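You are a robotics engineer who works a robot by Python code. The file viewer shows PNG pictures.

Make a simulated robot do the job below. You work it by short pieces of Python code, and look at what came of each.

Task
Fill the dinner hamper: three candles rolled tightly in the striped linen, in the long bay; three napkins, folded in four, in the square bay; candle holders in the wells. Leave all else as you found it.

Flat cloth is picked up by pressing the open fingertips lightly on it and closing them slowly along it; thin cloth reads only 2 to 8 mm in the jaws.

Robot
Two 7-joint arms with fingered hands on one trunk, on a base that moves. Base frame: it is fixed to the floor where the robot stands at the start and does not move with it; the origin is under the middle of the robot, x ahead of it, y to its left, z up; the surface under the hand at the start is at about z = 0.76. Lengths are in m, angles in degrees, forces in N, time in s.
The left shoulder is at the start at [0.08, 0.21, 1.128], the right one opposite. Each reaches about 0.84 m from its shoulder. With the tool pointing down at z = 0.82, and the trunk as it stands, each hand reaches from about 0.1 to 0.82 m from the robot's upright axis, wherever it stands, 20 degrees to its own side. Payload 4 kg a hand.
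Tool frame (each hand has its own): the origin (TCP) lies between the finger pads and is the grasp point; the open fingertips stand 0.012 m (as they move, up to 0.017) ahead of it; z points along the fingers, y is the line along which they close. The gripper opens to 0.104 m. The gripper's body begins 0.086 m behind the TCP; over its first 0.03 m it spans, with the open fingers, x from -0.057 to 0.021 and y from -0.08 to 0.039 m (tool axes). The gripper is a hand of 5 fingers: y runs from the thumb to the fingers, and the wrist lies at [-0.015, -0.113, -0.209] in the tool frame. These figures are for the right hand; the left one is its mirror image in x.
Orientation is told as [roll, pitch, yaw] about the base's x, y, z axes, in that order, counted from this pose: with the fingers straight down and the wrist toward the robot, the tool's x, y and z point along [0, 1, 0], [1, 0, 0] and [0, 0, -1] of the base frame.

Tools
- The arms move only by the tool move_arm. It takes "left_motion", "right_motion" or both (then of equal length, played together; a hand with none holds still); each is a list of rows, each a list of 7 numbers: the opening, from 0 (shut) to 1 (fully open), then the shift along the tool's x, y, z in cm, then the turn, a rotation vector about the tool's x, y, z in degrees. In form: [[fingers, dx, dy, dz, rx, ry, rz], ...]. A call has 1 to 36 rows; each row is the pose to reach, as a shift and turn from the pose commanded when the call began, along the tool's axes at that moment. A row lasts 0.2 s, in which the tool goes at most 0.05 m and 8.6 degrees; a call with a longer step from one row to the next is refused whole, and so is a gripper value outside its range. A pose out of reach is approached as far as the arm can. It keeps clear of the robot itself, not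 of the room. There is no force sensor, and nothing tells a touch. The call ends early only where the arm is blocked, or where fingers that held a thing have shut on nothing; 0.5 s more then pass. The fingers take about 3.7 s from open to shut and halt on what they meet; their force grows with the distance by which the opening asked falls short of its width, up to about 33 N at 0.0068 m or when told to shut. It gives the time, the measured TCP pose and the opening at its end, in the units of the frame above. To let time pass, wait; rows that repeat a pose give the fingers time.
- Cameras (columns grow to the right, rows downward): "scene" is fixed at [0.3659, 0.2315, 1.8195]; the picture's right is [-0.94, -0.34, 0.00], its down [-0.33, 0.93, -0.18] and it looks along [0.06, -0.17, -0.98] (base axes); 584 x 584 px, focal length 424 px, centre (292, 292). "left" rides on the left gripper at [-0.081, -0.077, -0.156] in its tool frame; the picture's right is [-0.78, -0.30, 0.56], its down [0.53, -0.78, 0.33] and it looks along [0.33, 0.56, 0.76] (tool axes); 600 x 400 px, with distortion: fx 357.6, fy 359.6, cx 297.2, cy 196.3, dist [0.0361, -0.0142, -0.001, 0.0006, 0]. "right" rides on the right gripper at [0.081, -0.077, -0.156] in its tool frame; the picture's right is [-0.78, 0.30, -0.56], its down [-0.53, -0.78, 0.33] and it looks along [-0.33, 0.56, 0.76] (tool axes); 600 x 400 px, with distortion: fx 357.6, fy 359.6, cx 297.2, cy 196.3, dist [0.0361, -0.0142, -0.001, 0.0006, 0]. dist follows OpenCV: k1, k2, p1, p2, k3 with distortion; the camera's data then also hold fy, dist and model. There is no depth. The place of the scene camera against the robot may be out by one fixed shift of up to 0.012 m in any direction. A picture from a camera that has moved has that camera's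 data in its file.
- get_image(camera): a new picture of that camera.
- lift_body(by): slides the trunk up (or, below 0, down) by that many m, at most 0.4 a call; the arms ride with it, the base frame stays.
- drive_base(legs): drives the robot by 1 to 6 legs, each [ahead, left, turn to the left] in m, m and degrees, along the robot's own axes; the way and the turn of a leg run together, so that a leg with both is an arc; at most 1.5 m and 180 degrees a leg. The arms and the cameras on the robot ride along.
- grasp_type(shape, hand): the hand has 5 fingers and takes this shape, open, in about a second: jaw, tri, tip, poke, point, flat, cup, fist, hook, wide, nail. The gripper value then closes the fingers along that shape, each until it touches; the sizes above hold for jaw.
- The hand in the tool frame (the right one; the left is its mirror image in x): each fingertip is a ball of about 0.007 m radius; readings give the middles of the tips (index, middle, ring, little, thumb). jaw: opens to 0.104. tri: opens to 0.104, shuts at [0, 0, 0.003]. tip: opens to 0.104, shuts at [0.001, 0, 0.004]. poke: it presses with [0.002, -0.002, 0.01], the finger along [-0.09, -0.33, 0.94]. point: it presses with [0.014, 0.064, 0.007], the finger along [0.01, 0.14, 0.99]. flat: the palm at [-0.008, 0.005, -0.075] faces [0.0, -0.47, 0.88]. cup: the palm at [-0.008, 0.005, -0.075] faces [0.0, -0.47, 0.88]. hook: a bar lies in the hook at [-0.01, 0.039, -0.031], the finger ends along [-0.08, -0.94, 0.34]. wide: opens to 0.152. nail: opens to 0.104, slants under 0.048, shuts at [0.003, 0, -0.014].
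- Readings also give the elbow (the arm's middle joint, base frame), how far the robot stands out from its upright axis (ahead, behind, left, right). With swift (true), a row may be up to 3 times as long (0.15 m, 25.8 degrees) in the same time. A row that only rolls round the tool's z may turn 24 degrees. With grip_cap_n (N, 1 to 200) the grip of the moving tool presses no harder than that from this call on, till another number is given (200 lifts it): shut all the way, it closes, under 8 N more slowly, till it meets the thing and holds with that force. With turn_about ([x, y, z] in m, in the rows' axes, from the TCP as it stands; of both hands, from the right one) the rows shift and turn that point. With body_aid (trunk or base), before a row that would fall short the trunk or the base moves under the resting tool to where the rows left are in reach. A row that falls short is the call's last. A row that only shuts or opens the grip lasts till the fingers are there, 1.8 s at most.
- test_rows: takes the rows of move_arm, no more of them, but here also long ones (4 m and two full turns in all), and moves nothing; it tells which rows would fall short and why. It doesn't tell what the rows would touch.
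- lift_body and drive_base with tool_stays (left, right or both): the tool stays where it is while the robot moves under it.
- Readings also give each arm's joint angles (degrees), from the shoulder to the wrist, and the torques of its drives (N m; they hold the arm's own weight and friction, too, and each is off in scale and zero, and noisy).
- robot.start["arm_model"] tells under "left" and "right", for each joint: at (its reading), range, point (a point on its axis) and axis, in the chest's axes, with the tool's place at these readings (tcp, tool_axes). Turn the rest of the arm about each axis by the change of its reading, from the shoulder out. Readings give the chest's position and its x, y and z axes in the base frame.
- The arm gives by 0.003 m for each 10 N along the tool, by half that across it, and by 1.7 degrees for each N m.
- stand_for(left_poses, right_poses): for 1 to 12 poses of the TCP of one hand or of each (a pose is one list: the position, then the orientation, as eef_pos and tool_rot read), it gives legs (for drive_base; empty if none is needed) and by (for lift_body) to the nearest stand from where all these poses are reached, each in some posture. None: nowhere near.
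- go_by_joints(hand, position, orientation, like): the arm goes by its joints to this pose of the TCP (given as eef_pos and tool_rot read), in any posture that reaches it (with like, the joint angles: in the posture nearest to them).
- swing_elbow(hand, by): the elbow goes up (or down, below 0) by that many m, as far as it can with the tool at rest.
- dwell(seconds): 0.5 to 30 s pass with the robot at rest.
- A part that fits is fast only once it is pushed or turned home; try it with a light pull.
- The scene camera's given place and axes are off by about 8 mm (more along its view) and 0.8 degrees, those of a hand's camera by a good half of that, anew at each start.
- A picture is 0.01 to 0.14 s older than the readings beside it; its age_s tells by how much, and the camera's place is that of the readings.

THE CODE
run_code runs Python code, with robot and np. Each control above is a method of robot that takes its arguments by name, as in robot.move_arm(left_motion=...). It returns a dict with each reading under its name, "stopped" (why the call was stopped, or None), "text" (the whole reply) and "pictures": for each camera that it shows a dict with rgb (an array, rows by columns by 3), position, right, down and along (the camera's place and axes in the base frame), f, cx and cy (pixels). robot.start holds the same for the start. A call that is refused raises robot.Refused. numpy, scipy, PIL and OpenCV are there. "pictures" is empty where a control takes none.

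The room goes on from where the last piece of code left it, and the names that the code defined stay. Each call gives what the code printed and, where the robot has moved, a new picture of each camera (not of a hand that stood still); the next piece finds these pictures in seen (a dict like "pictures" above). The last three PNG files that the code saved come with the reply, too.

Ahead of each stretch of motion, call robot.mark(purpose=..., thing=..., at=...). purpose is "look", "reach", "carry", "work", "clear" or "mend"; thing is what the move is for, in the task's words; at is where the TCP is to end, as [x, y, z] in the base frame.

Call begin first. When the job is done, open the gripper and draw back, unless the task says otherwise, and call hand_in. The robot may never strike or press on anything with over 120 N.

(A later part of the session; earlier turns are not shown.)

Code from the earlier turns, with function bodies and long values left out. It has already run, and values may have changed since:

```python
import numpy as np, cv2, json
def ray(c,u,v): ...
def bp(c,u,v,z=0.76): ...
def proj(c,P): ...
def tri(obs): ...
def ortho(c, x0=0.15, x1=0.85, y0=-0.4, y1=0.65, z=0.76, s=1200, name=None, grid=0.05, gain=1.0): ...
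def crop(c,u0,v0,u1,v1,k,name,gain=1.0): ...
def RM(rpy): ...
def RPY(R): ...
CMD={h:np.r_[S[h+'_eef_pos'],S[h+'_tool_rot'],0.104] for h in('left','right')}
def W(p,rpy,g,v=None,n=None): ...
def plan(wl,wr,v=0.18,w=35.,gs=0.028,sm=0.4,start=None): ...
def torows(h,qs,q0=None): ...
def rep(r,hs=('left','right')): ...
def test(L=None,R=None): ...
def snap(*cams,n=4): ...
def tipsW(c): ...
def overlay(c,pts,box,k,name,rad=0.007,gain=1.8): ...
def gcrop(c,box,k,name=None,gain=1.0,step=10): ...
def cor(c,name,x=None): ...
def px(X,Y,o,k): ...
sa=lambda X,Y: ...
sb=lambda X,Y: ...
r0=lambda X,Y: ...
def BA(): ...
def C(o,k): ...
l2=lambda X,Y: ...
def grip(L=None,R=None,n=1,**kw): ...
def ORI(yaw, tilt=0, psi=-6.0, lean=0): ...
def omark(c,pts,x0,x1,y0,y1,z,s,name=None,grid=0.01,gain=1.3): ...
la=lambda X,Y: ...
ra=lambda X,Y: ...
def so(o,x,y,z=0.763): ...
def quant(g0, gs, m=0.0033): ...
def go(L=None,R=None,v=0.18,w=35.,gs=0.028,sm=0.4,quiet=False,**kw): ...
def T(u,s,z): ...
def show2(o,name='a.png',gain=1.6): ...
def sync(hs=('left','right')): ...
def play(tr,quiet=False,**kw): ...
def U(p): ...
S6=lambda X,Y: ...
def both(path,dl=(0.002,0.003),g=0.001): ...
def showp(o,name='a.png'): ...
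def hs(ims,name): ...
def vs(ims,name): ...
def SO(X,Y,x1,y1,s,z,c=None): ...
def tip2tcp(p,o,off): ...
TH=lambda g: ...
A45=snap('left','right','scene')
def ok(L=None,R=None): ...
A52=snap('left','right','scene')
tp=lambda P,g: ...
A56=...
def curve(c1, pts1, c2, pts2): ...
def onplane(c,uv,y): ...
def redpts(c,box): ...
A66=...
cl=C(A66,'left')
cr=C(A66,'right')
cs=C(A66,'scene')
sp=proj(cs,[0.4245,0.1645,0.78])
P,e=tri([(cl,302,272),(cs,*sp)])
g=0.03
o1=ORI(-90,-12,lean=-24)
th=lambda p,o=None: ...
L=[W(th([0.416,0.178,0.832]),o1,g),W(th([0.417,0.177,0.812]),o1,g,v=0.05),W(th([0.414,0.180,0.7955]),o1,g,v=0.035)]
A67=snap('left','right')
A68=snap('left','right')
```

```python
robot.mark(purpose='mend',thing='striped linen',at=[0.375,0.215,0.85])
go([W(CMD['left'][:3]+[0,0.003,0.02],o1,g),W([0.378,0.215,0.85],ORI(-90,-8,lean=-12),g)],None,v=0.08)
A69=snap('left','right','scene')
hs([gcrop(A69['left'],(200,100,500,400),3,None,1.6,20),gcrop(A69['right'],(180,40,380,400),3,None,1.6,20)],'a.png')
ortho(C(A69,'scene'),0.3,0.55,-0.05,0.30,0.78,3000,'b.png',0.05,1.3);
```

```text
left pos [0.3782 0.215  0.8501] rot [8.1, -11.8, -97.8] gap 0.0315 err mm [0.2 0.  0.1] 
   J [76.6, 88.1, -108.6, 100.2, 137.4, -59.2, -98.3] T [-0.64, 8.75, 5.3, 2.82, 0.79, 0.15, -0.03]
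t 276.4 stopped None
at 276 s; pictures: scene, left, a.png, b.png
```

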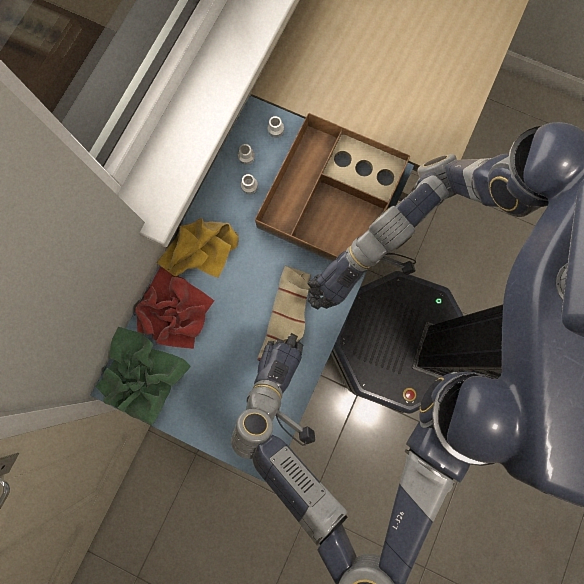

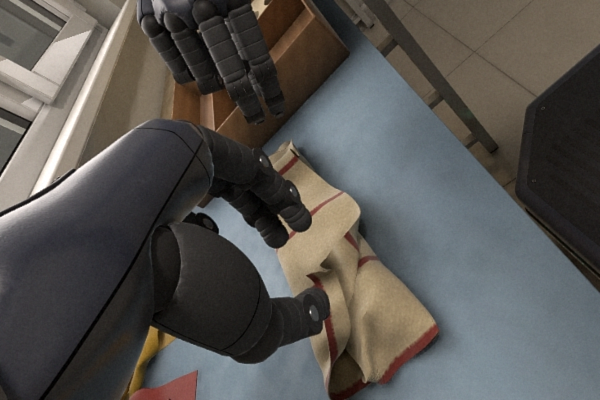

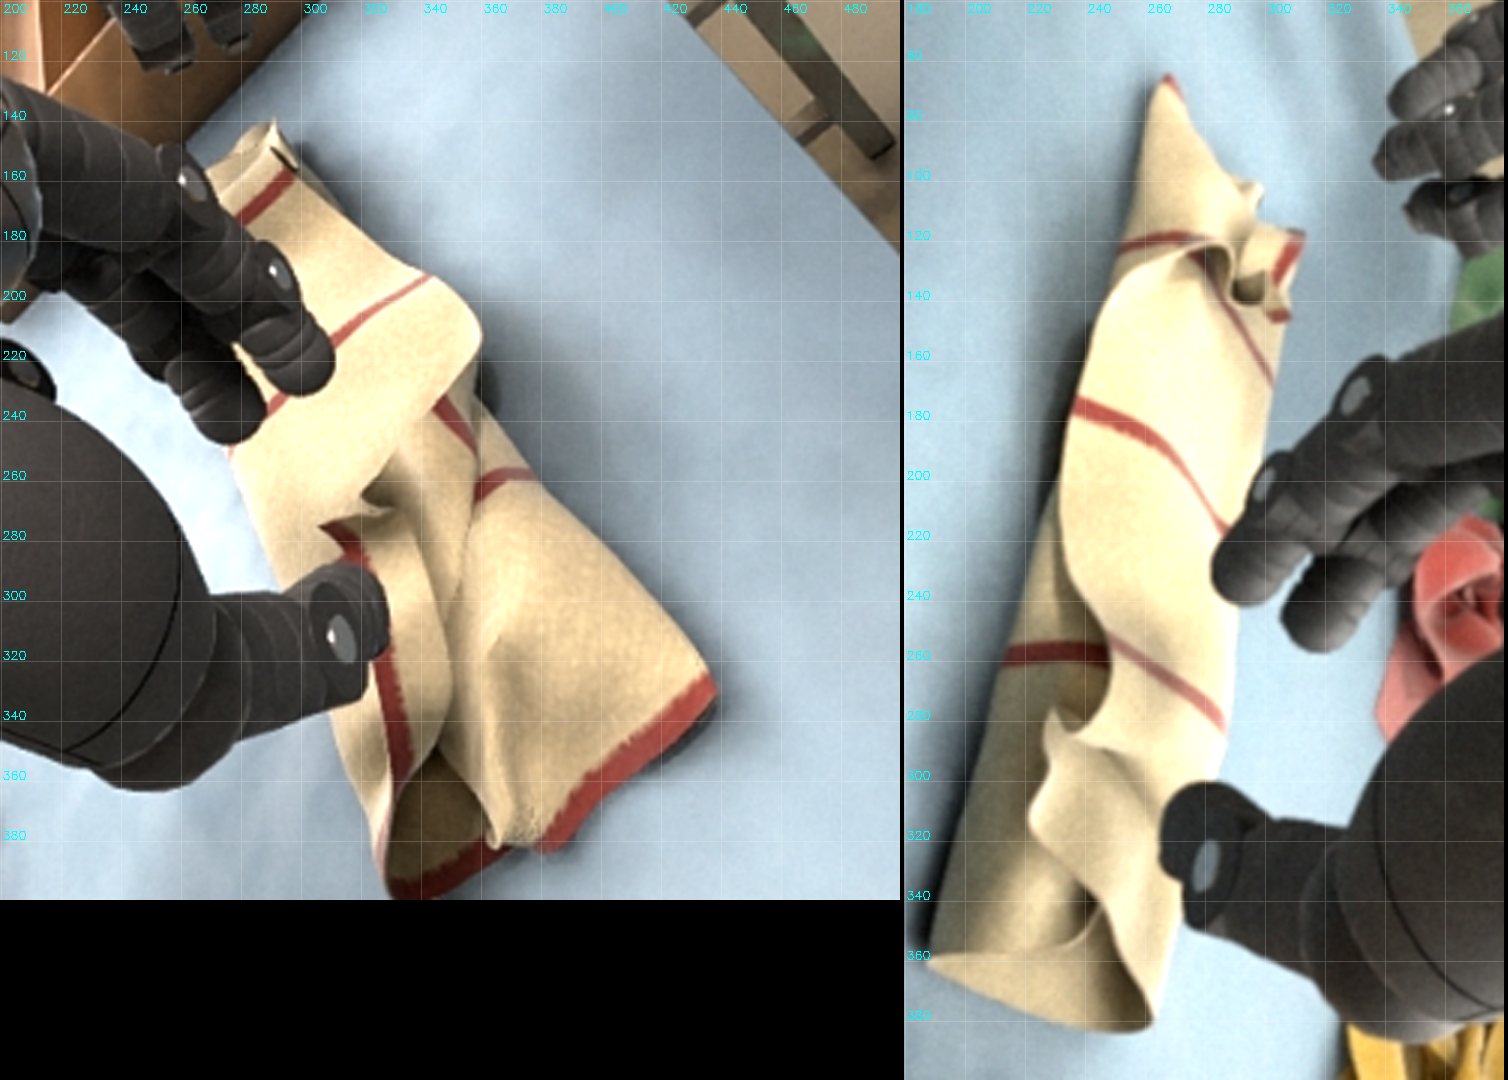

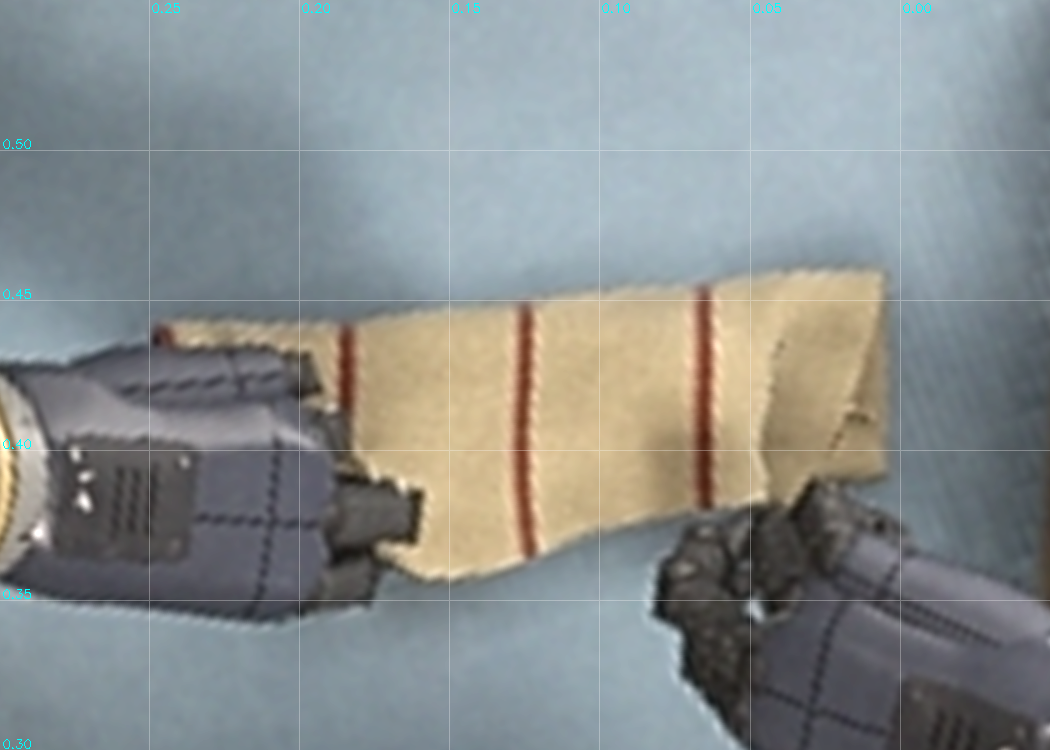

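```python
cl=C(A69,'left');cr=C(A69,'right');cs=C(A69,'scene')
hs([gcrop(A69['left'],(290,220,380,310),8,None,1.4,10),gcrop(A69['right'],(255,90,325,170),9,None,1.5,10)],'a.png')
for nm,a,b in [('tip',(306,275),(307,145)),('tip2',(306,275),(311,117)),('lip',(330,270),(289,140)),('lip2',(321,265),(293,141)),('st2end',(345,232),(277,124)),('st3end',(343,192),(236,174)),('st4end',(296,156),(248,252))]:
    P,e=tri([(cl,*a),(cr,*b)]);print(nm,P,e)
print('edge');curve(cl,[(314,280),(322,295),(329,320),(333,350)],cr,[(307,145),(301,144),(303,132),(311,117)])
```

```text
tip [0.4073 0.1863 0.8011] [0.000990017136637827, 0.0009900171366377802]
tip2 [0.3936 0.2003 0.813 ] [0.005841722123778891, 0.0058417221237791785]
lip [0.3964 0.1855 0.7879] [0.00039826099996170545, 0.0003982609999616656]
lip2 [0.3969 0.1825 0.7936] [0.0016381413266601703, 0.0016381413266599364]
st2end [0.3693 0.1751 0.7941] [0.0013535735293138751, 0.0013535735293137739]
st3end [0.3643 0.1231 0.7744] [0.0003948651302150835, 0.00039486513021497226]
st4end [0.3797 0.0662 0.7947] [0.00014734780222323907, 0.00014734780222318283]
edge
(314, 280) [303. 144.] [-0.0142  0.0728  0.0331] 0.0001
(322, 295) [302. 136.] [-0.015   0.084   0.0297] 0.0
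(329, 320) [310. 119.] [-0.0182  0.1044  0.0338] 0.0
(333, 350) [311. 117.] [-0.0112  0.1191  0.0282] 0.0002
at 276 s; pictures: a.png
```

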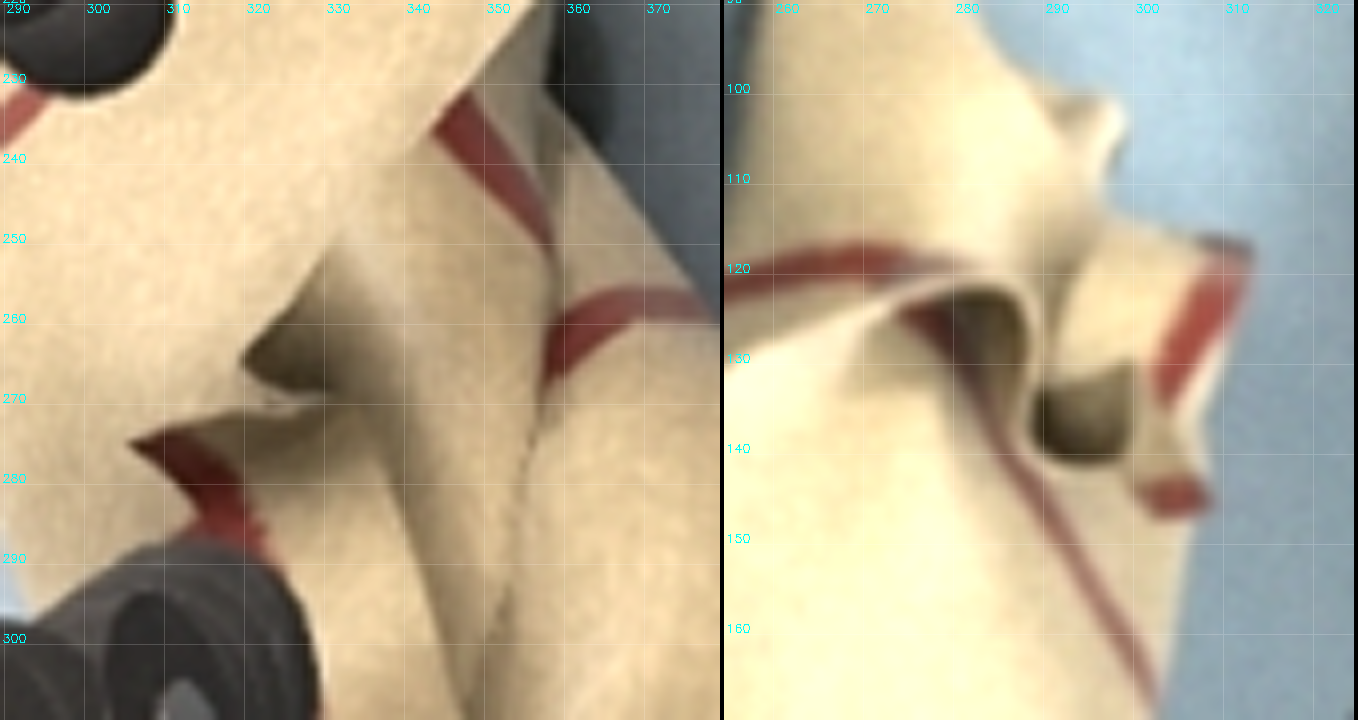

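```python
oc=ORI(-88,5,lean=0);g=0.021
tp=lambda P,g: tip2tcp(P,oc,np.array([0,-(g/2+0.007),0.003]))
Pth=np.array([0.403,0.2035,0.7945])
L=[W(tp(Pth+[0,0,0.022],g),oc,g),W(tp(Pth,g),oc,g,v=0.04)]
print(ok(L))
robot.mark(purpose='reach',thing='striped linen',at=list(map(float,tp(Pth,g))))
go(L,None,v=0.08,w=40)
A70=snap('left','right')
p=CMD['left'][:3].copy();Ry=RM(oc)[:,1]
go([W(p-Ry*0.004,oc,0.001,n=5)],None,sm=0.0001,grip_cap_n=10)
robot.mark(purpose='work',thing='striped linen',at=[0.392,0.205,0.816])
go([W([0.398,0.194,0.808],oc,0.001),W([0.388,0.207,0.816],ORI(-88,-10),0.001)],None,v=0.05)
A71=snap('left','right');showp(A70,'a.png');show2(A71,'b.png')
```

```text
OK
left pos [0.402  0.1859 0.7973] rot [-5.0, 0.4, -94.1] gap 0.02 err mm [-0.  -0.1 -0.1] 
   J [55.6, 91.0, -116.4, 91.6, 132.3, -54.2, -79.2] T [-0.38, 9.57, 5.66, 2.4, 0.66, -0.05, -0.06]
t 278.4 stopped None
left pos [0.4022 0.1892 0.7978] rot [-5.0, 0.4, -94.1] gap 0.0091 err mm [-0.1 -0.8  0.4] 
   J [56.1, 91.0, -116.3, 91.5, 132.3, -54.7, -79.6] T [-0.58, 9.56, 5.48, 1.95, 0.71, 0.03, -0.03]
t 280.3 stopped None
left pos [0.3882 0.2067 0.8163] rot [10.1, -0.2, -94.0] gap 0.0081 err mm [ 0.2 -0.3  0.3] 
   J [70.0, 93.8, -115.7, 106.1, 126.7, -42.6, -86.5] T [-0.27, 8.1, 4.87, 2.04, 0.66, 0.21, -0.11]
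t 282.0 stopped None
at 282 s; pictures: scene, left, a.png, b.png
```

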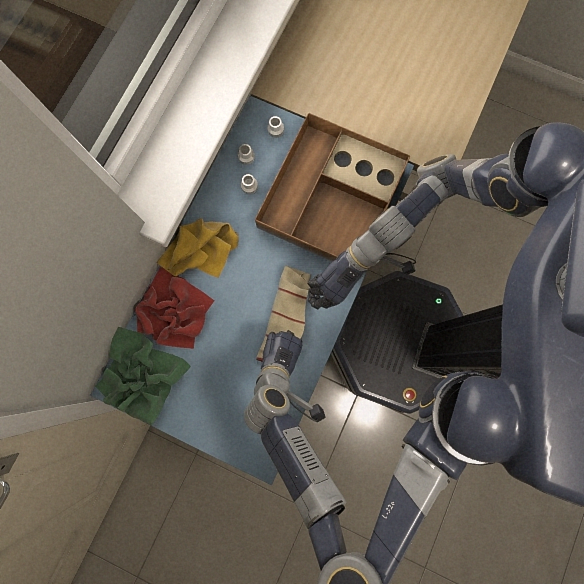

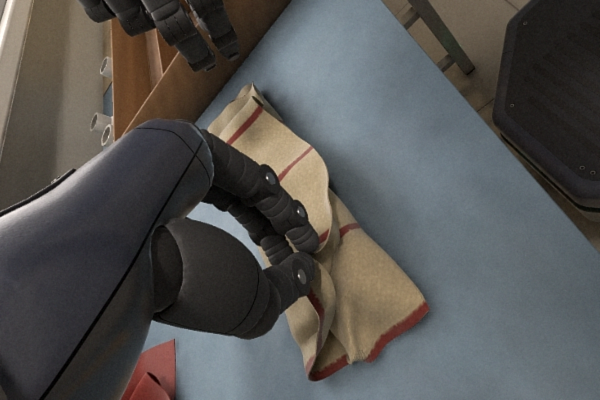

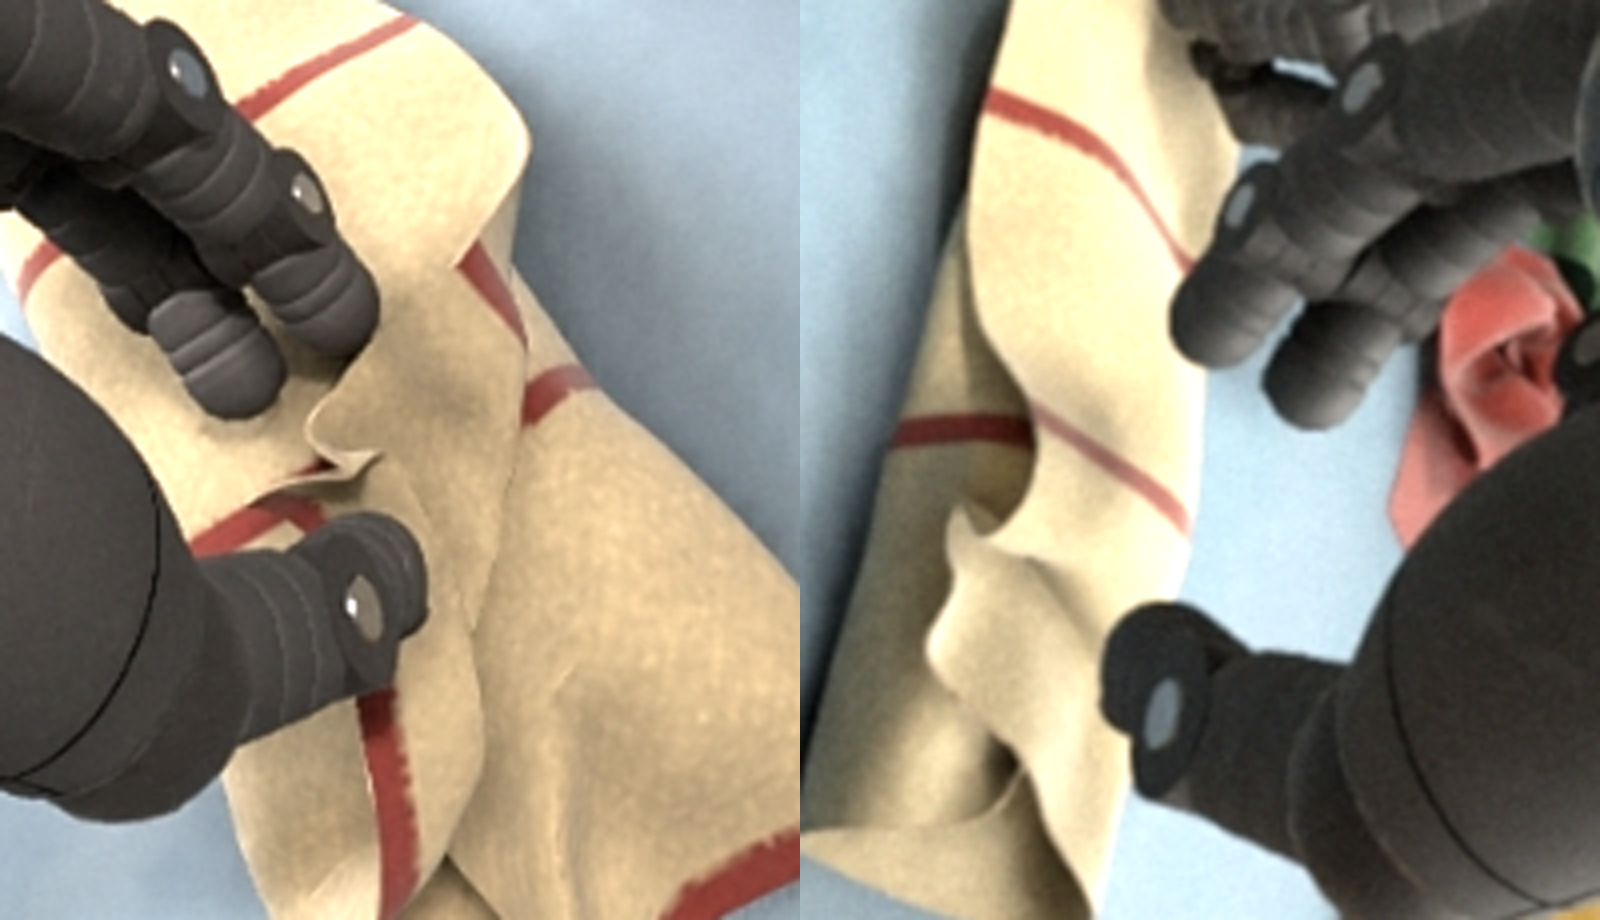

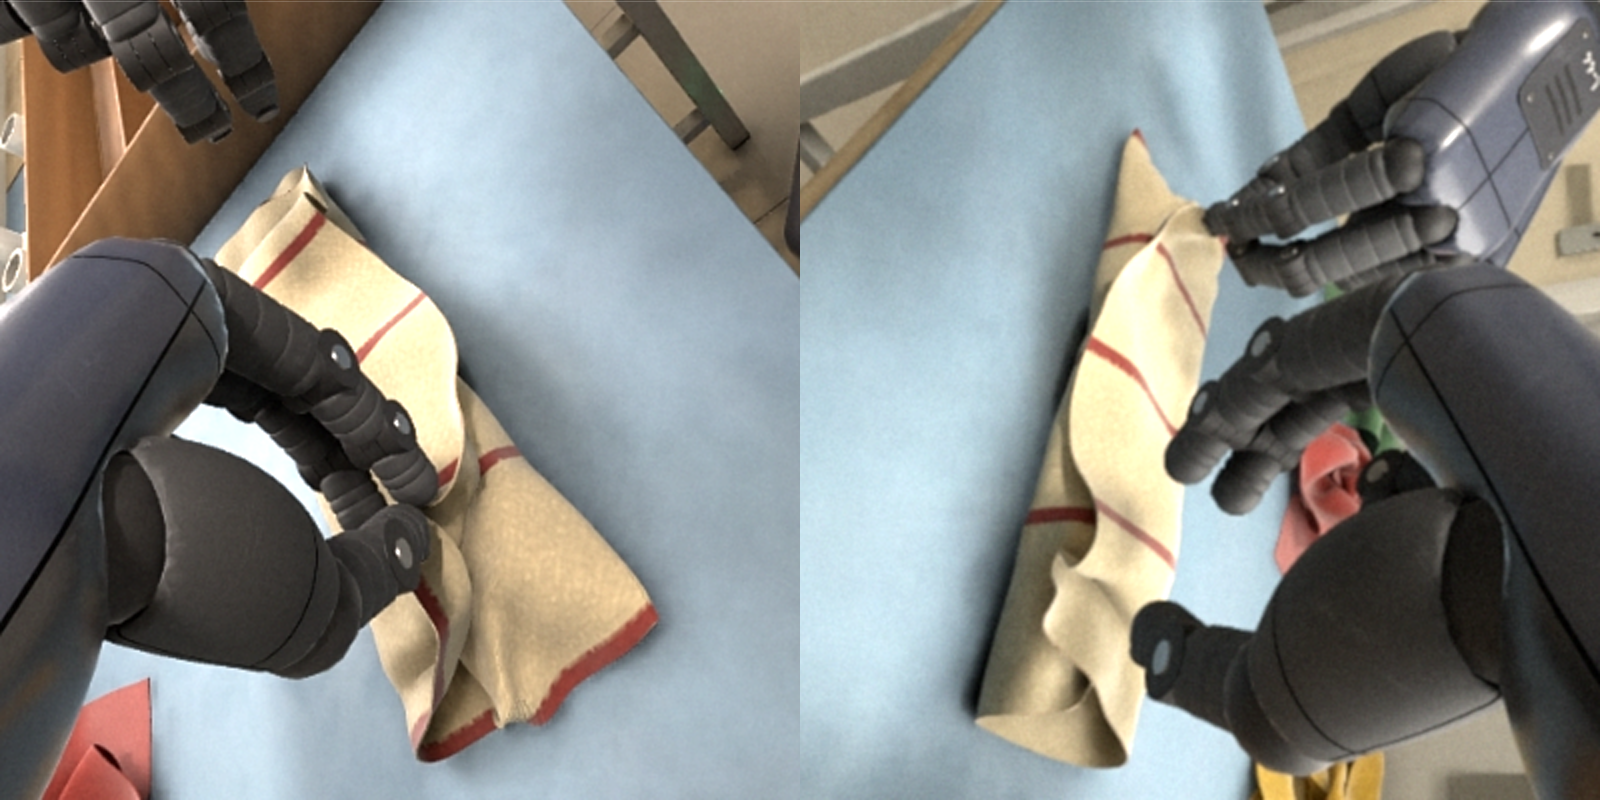

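```python
L=[W([0.367,0.222,0.812],ORI(-85,-28,lean=-3),0.001),W([0.350,0.229,0.797],ORI(-82,-42,lean=-5),0.001),W([0.347,0.230,0.786],ORI(-82,-45,lean=-5),0.001)]
s=ok(L);print(s)
if s=='OK':
    robot.mark(purpose='work',thing='striped linen',at=[0.347,0.230,0.786])
    go(L,None,v=0.05,w=30)
    A72=snap('left','right','scene');show2(A72,'a.png')
    ortho(C(A72,'scene'),0.3,0.55,-0.05,0.30,0.78,3000,'b.png',0.05,1.3);
```

```text
OK
left pos [0.3464 0.2301 0.7865] rot [44.3, -9.0, -93.9] gap 0.0081 err mm [-0.6  0.1  0.5] 
   J [106.8, 76.7, -132.6, 113.8, 143.3, -28.7, -154.9] T [-0.62, 5.72, 3.95, 5.35, 0.46, -0.29, 0.0]
t 284.1 stopped None
at 284 s; pictures: scene, left, a.png, b.png
```

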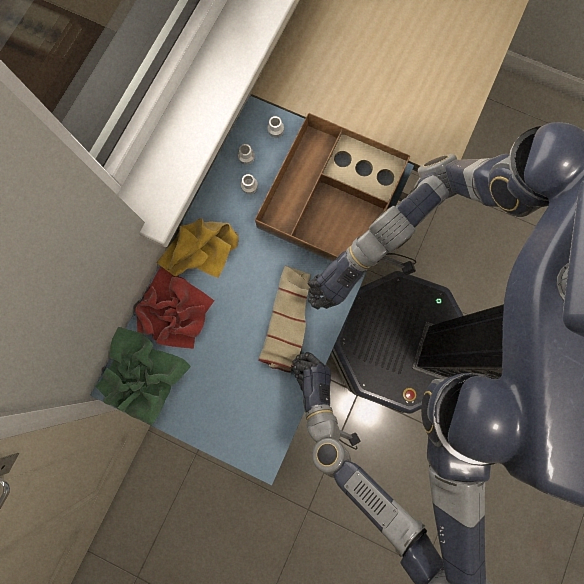

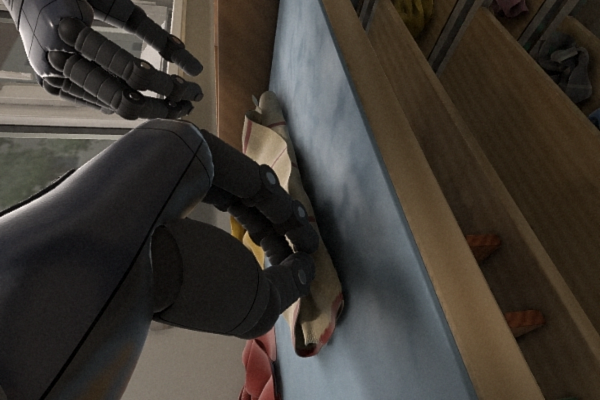

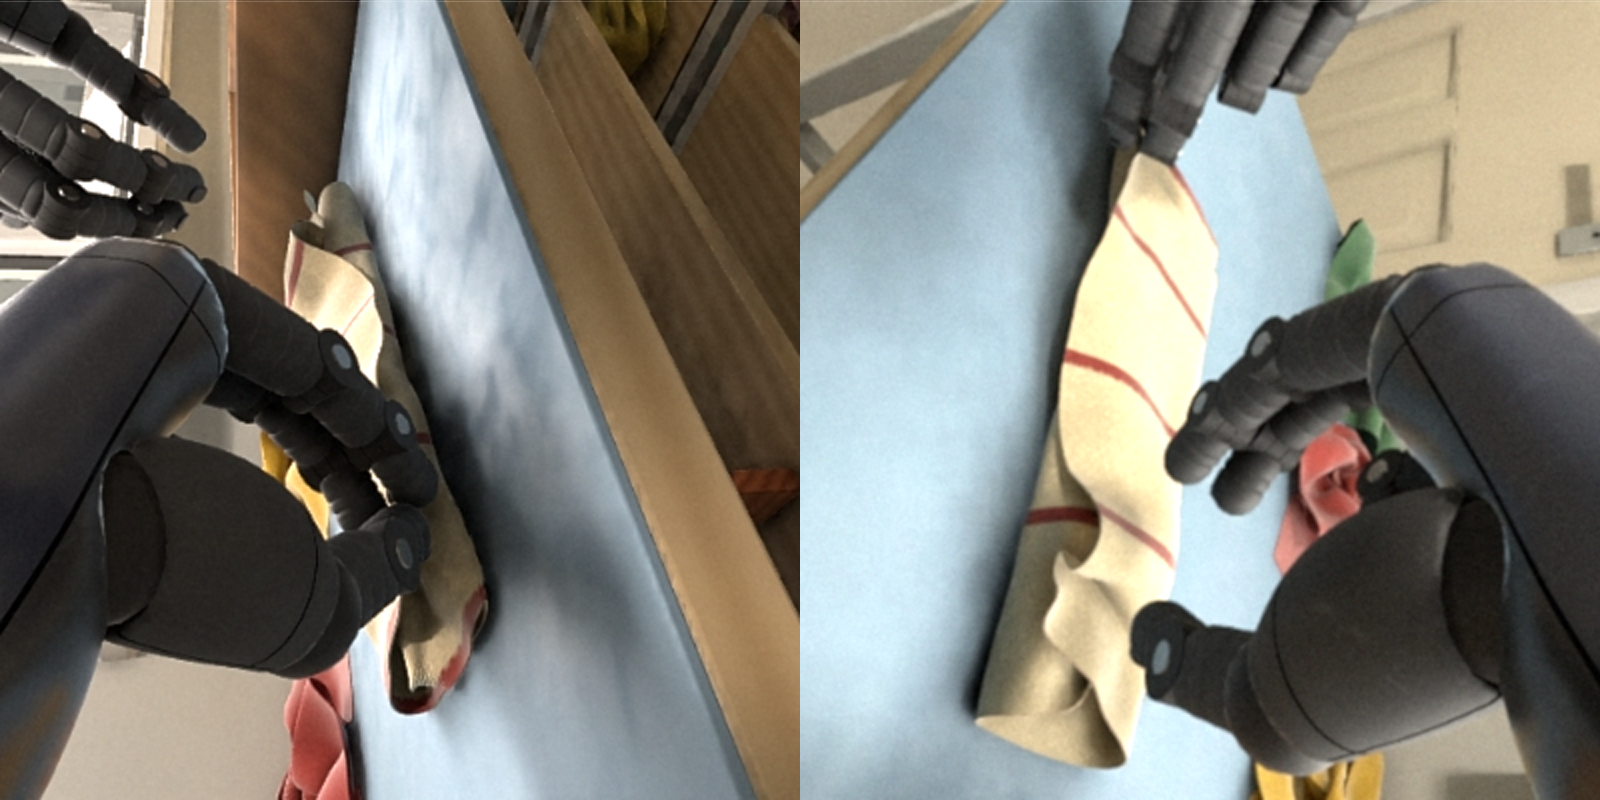

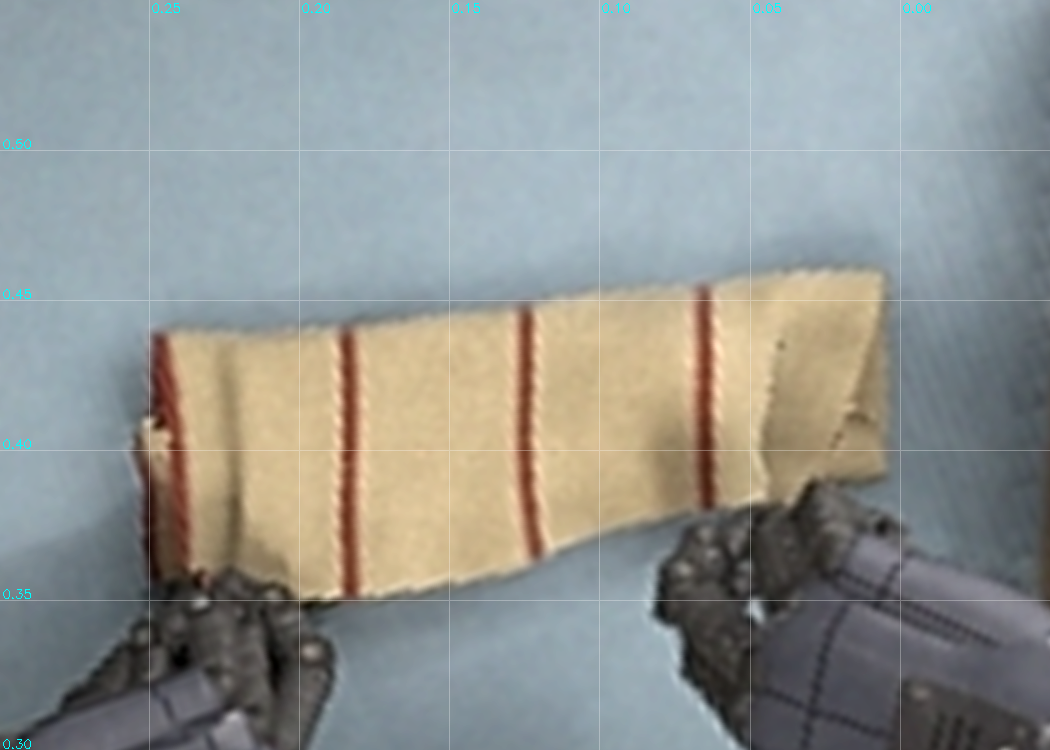

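```python
gcrop(A45['left'],(80,35,360,185),5,'a.png',1.3,10)
gcrop(A52['left'],(150,0,430,140),5,'b.png',1.3,10)
gcrop(A56['scene'] if False else A72['scene'],(245,105,420,280),7,'c.png',1.3,10);
```

```text
at 284 s; pictures: a.png, b.png, c.png
```

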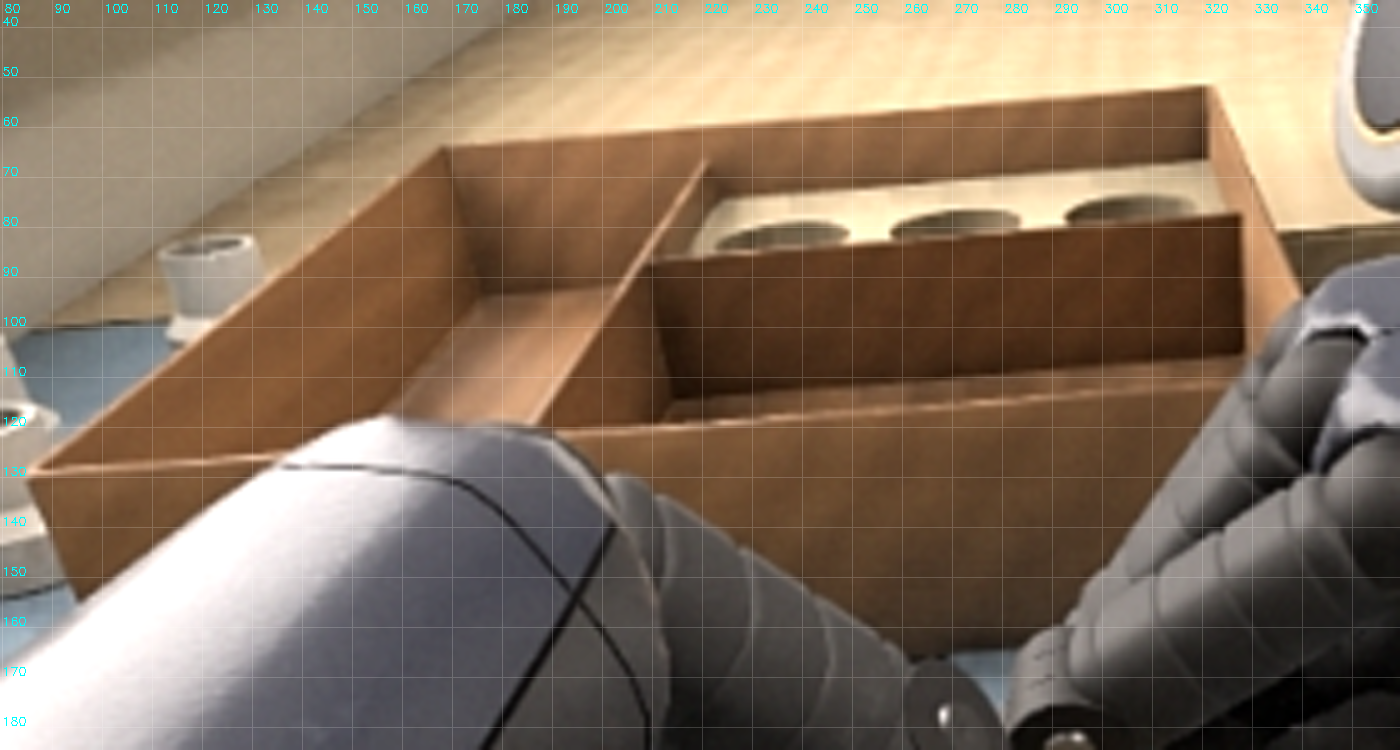

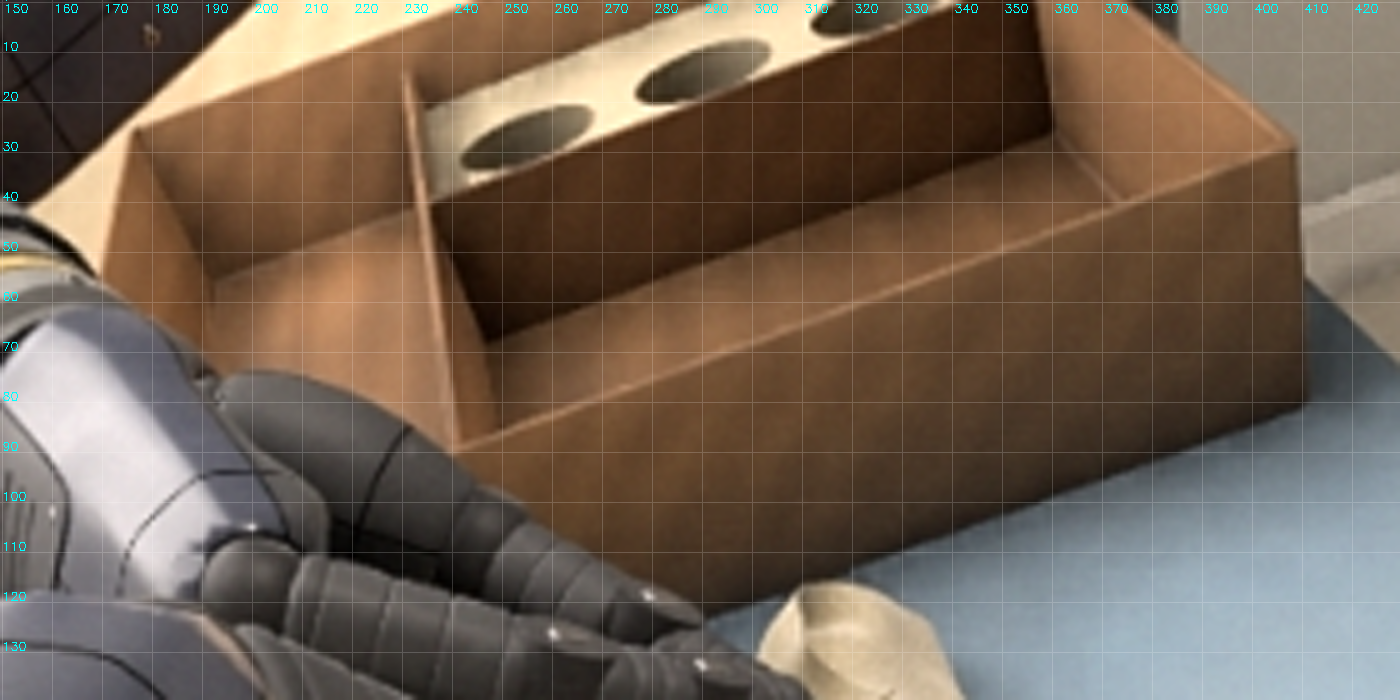

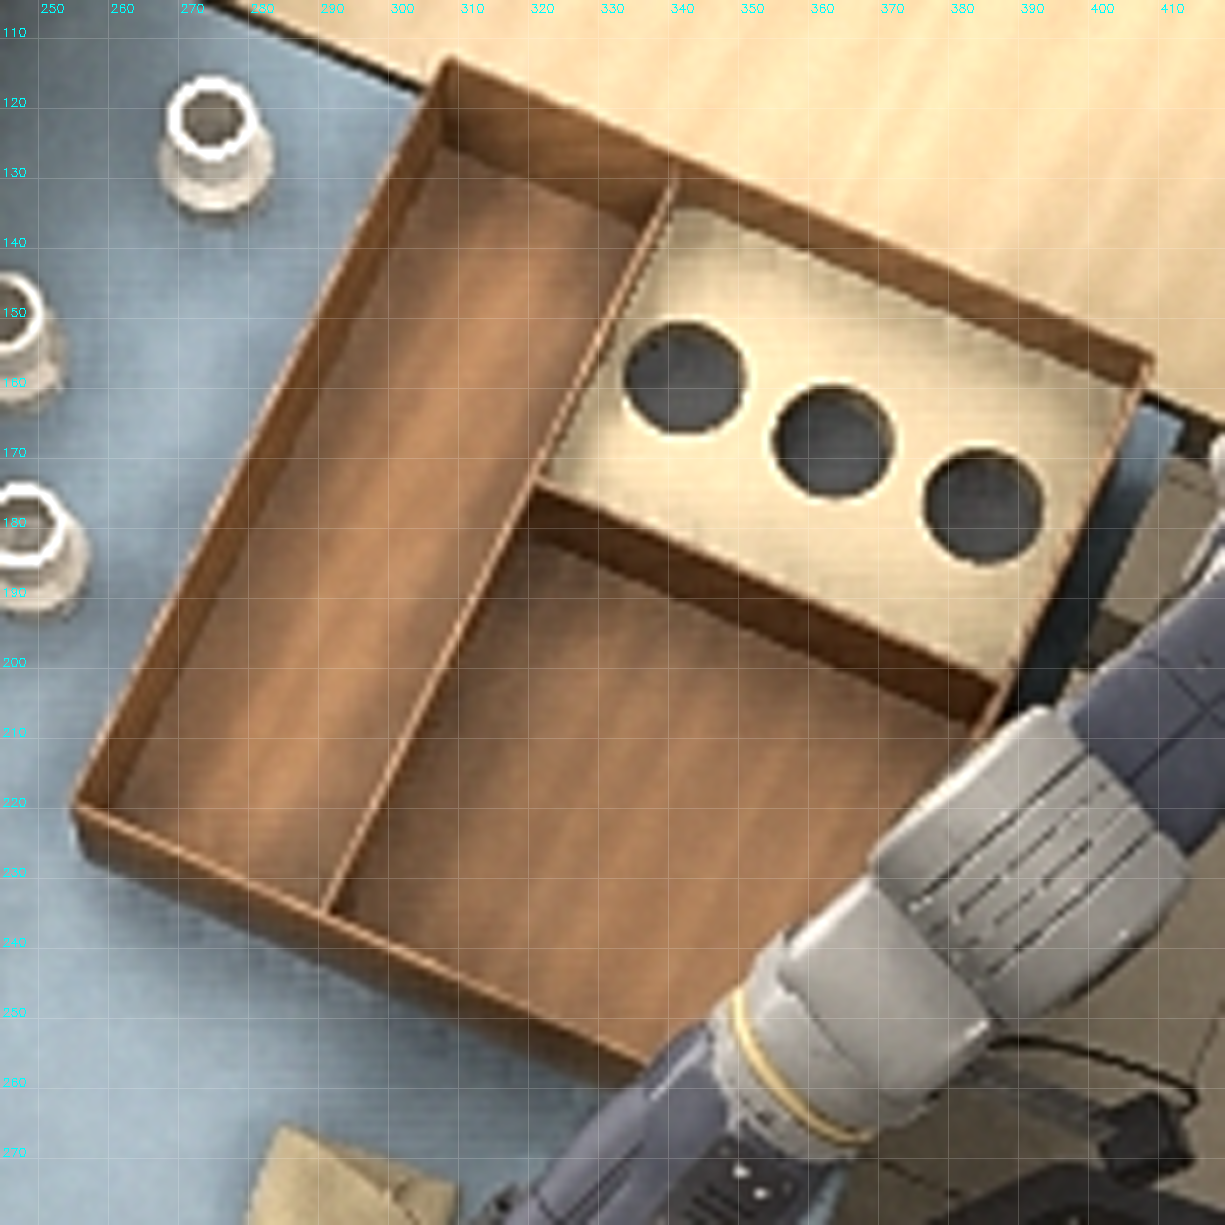

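```python
c45=C(A45,'left');c52=C(A52,'left');cs=C(A72,'scene')
HP={}
for nm,obs in {
 'FLtop':[(c45,86,129),(cs,255.2,219.7)],
 'FRtop':[(c45,168,64),(c52,176.5,25.5),(cs,308.7,112.8)],
 'NRtop':[(c45,321.5,52),(cs,409,155.4)],
 'NLtop':[(c52,408,28.5),(cs,355.5,266.5)],
 'divR':[(c45,221,66.5),(c52,231,14),(cs,341.3,129.2)],
 'divX':[(c45,209,87),(c52,235,40),(cs,321.2,173.5)],
 'crossN':[(c45,327.5,77),(cs,387.3,202.3)],
 'floorFR':[(c45,175.5,93.7),(c52,192.3,56),(cs,308.3,125)],
 'floorX':[(c45,213.5,114.8),(c52,247,68.5),(cs,320.7,181.3)],
 'floorXN':[(c45,328.5,105.5),(c52,360,26),(cs,384,208.3)],
 'well1':[(c45,236,82.5),(c52,255,27),(cs,342.3,158.5)],
 'well2':[(c45,270.7,79.7),(c52,290,13.8),(cs,363.5,167.5)],
 'well3':[(c45,305.7,77),(cs,385,176.8)],
 }.items():
    P,e=tri(obs);HP[nm]=P;print(nm,P,np.round(e,4))
print('divL',bp(cs,291,234.5,0.816), 'NLbot',bp(c52,411,79.5,0.761))
```

```text
FLtop [ 0.5634 -0.0679  0.8223] [0.0005 0.0005]
FRtop [ 0.5365 -0.3841  0.8222] [0.0007 0.0002 0.0005]
NRtop [ 0.2573 -0.3624  0.8207] [0.0004 0.0004]
NLtop [ 0.2904 -0.0391  0.8242] [0.0035 0.0035]
divR [ 0.4427 -0.3774  0.8098] [0.0007 0.001  0.0006]
divX [ 0.4521 -0.2443  0.8098] [0.0004 0.0006 0.0005]
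crossN [ 0.2703 -0.2293  0.8096] [0.0003 0.0003]
floorFR [ 0.5355 -0.3827  0.7685] [0.0018 0.0005 0.0015]
floorX [ 0.4516 -0.2433  0.7661] [0.0023 0.0001 0.0024]
floorXN [ 0.2694 -0.2309  0.7652] [0.0005 0.0002 0.0006]
well1 [ 0.415  -0.3085  0.7964] [0.0001 0.0002 0.0001]
well2 [ 0.3555 -0.3041  0.7961] [0.0002 0.0003 0.0001]
well3 [ 0.2957 -0.2994  0.7956] [0.0002 0.0002]
divL [ 0.4679 -0.0648  0.816 ] NLbot [ 0.2821 -0.0483  0.761 ]
at 284 s; pictures: none, as the robot has not moved
```

```python
oL=ORI(-82,-45,lean=-5);og=ORI(12.4,0)
robot.mark(purpose='clear',thing='striped linen',at=[0.385,0.345,0.83])
p=CMD['left'][:3].copy()
go([W(p+[-0.001,0.002,0],oL,0.02,n=3),W(p+[-0.018,0.012,0.006],oL,0.024)],None,v=0.06,sm=0.2)
robot.mark(purpose='reach',thing='candle roll',at=[0.4135,0.135,0.835])
L=[W([0.335,0.29,0.82],ORI(-86,-25,lean=-5),0.035),W([0.385,0.345,0.83],ORI(-90,0,lean=-5),0.05)]
R=[W([0.38,0.075,0.85],ORI(55,-14),0.06),W([0.4135,0.135,0.84],og,0.085)]
s=ok(L,R);print(s)
if s=='OK':
    go(L,R,v=0.14,w=45)
    r=robot.grasp_type(shape='jaw',hand='right');LAST=r;CMD['right'][6]=0.104
    A73=snap('left','right','scene');show2(A73,'a.png')
    ortho(C(A73,'right'),0.32,0.50,-0.02,0.28,0.775,3500,'b.png',0.01,1.4);
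```

```text
left pos [0.3292 0.2417 0.7926] rot [44.3, -9.0, -94.0] gap 0.0237 err mm [ 0.2 -0.3  0.6] 
   J [106.5, 83.7, -136.5, 114.9, 158.4, -29.1, -168.7] T [-0.71, 6.52, 3.56, 4.82, 0.64, -0.39, -0.04]
t 286.4 stopped None
OK
left pos [0.3847 0.3449 0.8306] rot [0.0, -5.0, -96.2] gap 0.0494 err mm [-0.3 -0.1  0.6] 
   J [74.9, 94.3, -115.6, 80.2, 143.0, -74.5, -109.5] T [-0.07, 10.89, 5.5, 2.05, 0.82, -0.12, -0.07]
right pos [0.4129 0.1354 0.8401] rot [0.0, -0.2, 6.5] gap 0.084 err mm [-0.6  0.4  0.1] 
   J [-22.0, 42.7, -48.8, 91.1, -1.4, -102.2, 60.7] T [-0.9, 9.32, 2.91, 3.37, -0.61, 0.33, -0.06]
t 289.4 stopped None
at 290 s; pictures: scene, right, left, a.png, b.png
```

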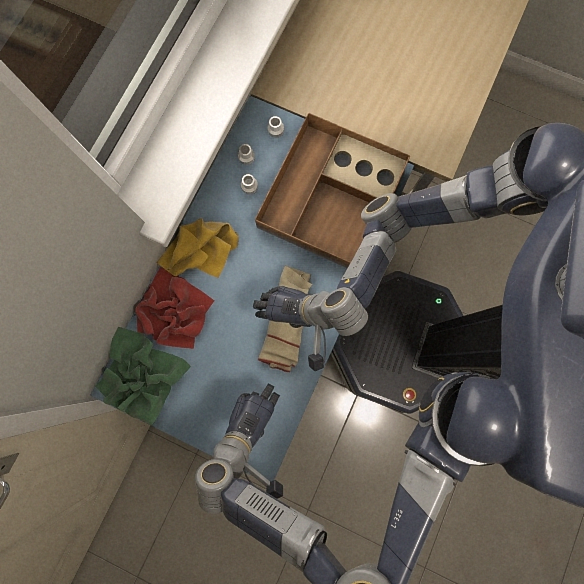

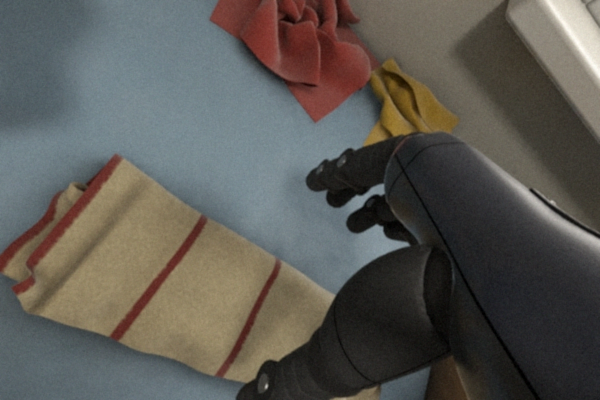

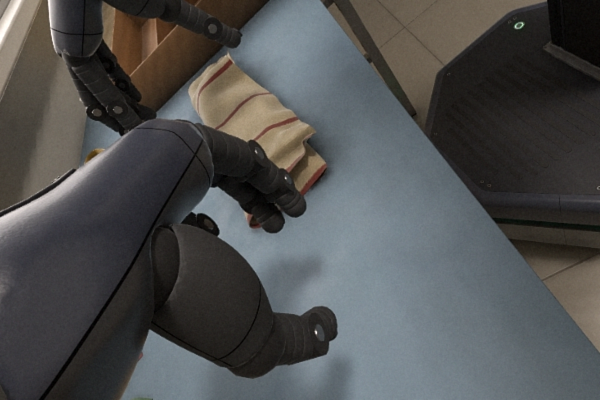

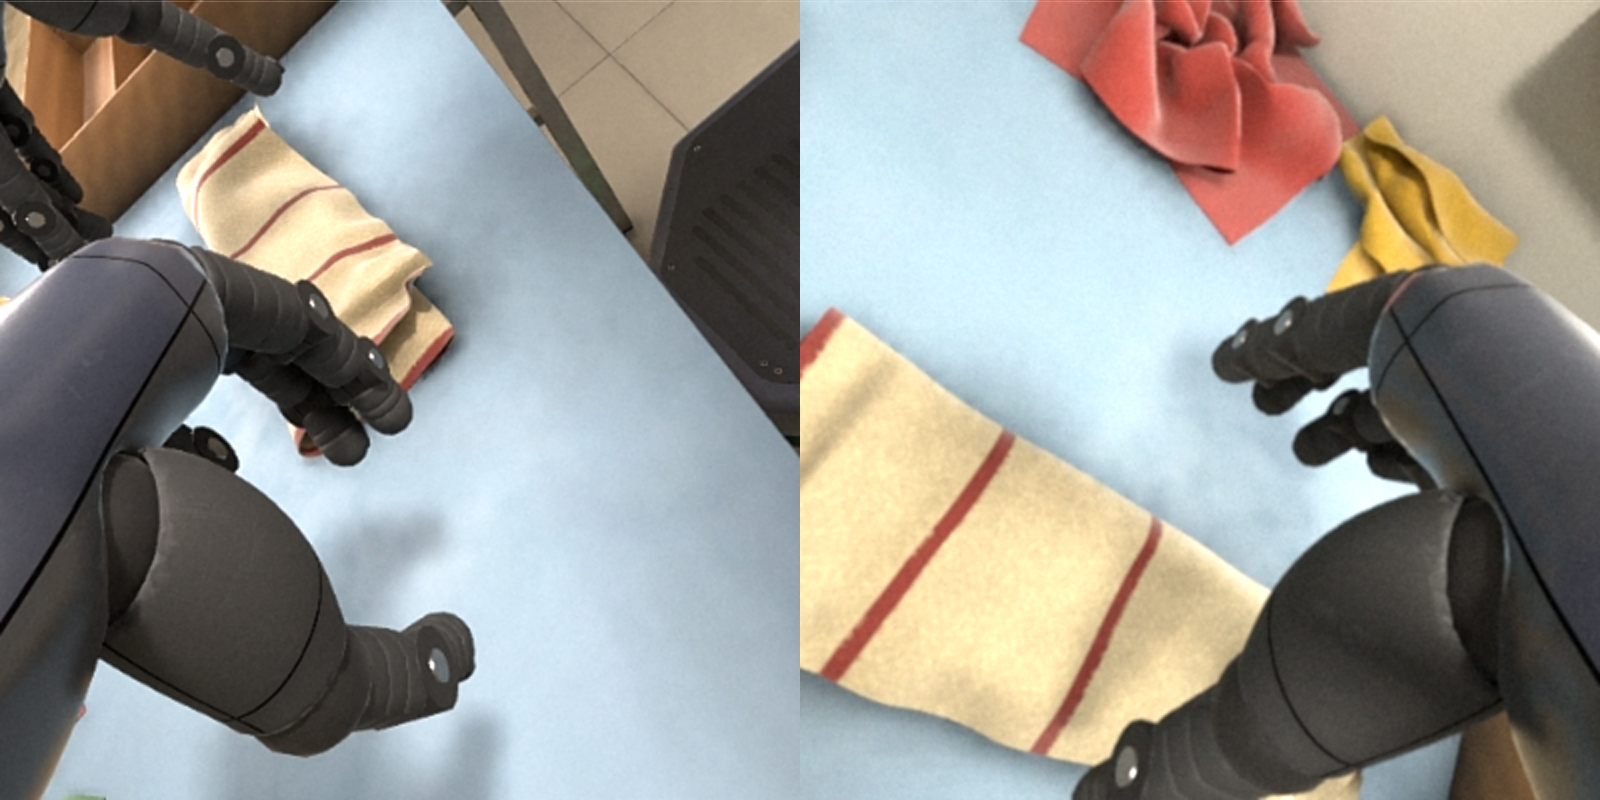

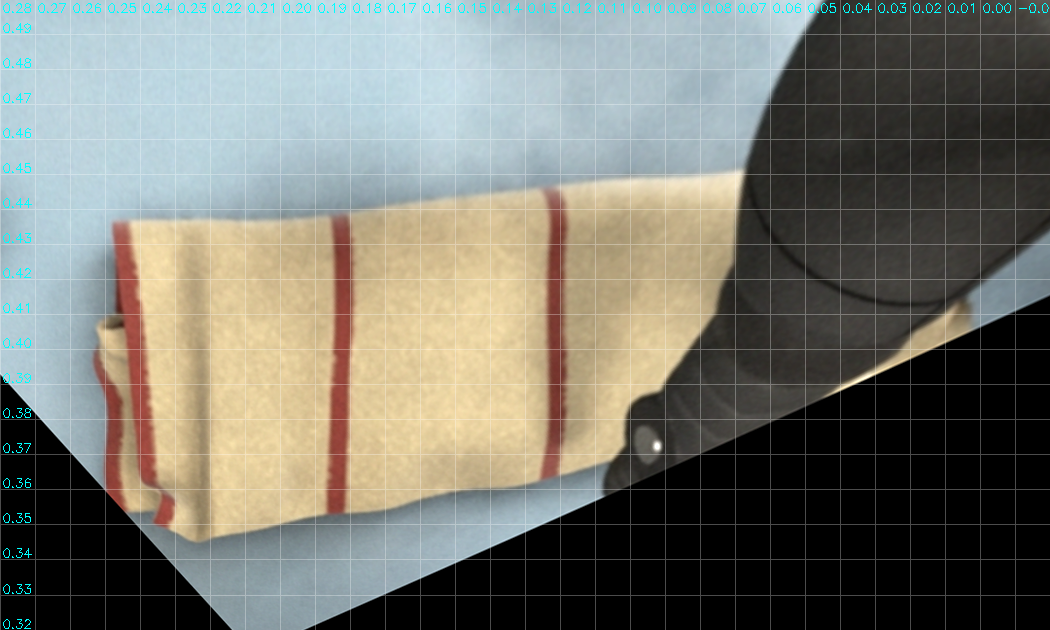

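```python
og=ORI(12.6,0)
robot.mark(purpose='reach',thing='candle roll',at=[0.4115,0.134,0.7735])
go(None,[W([0.412,0.134,0.805],og,0.080),W([0.4115,0.134,0.7738],og,0.077,v=0.04)],v=0.07)
A74=snap('left','right')
r=grip(R=0.060,grip_cap_n=15)
A75=snap('left','right');show2(A74,'a.png');show2(A75,'b.png')
```

```text
right pos [0.4115 0.1336 0.7735] rot [0.0, -0.1, 6.4] gap 0.0767 err mm [ 0.  -0.4 -0.3] 
   J [-20.1, 35.1, -51.7, 86.8, -6.2, -92.4, 62.8] T [-0.97, 8.24, 2.5, 3.9, -0.73, 0.3, -0.01]
t 293.0 stopped None
right pos [0.4114 0.134  0.7735] rot [-0.1, -0.1, 6.5] gap 0.0593 err mm [-0.1  0.  -0.3] 
   J [-20.2, 35.1, -51.7, 86.7, -6.2, -92.4, 62.9] T [-0.69, 8.36, 2.8, 4.76, -0.78, 0.42, -0.05]
t 294.5 stopped None
right tips [[0.0062, 0.0374, 0.0043], [-0.0109, 0.0374, 0.0041], [-0.0264, 0.0357, 0.0002], [-0.0423, 0.0341, -0.0126], [0.001, -0.0366, 0.0025]]
at 295 s; pictures: scene, right, a.png, b.png
```

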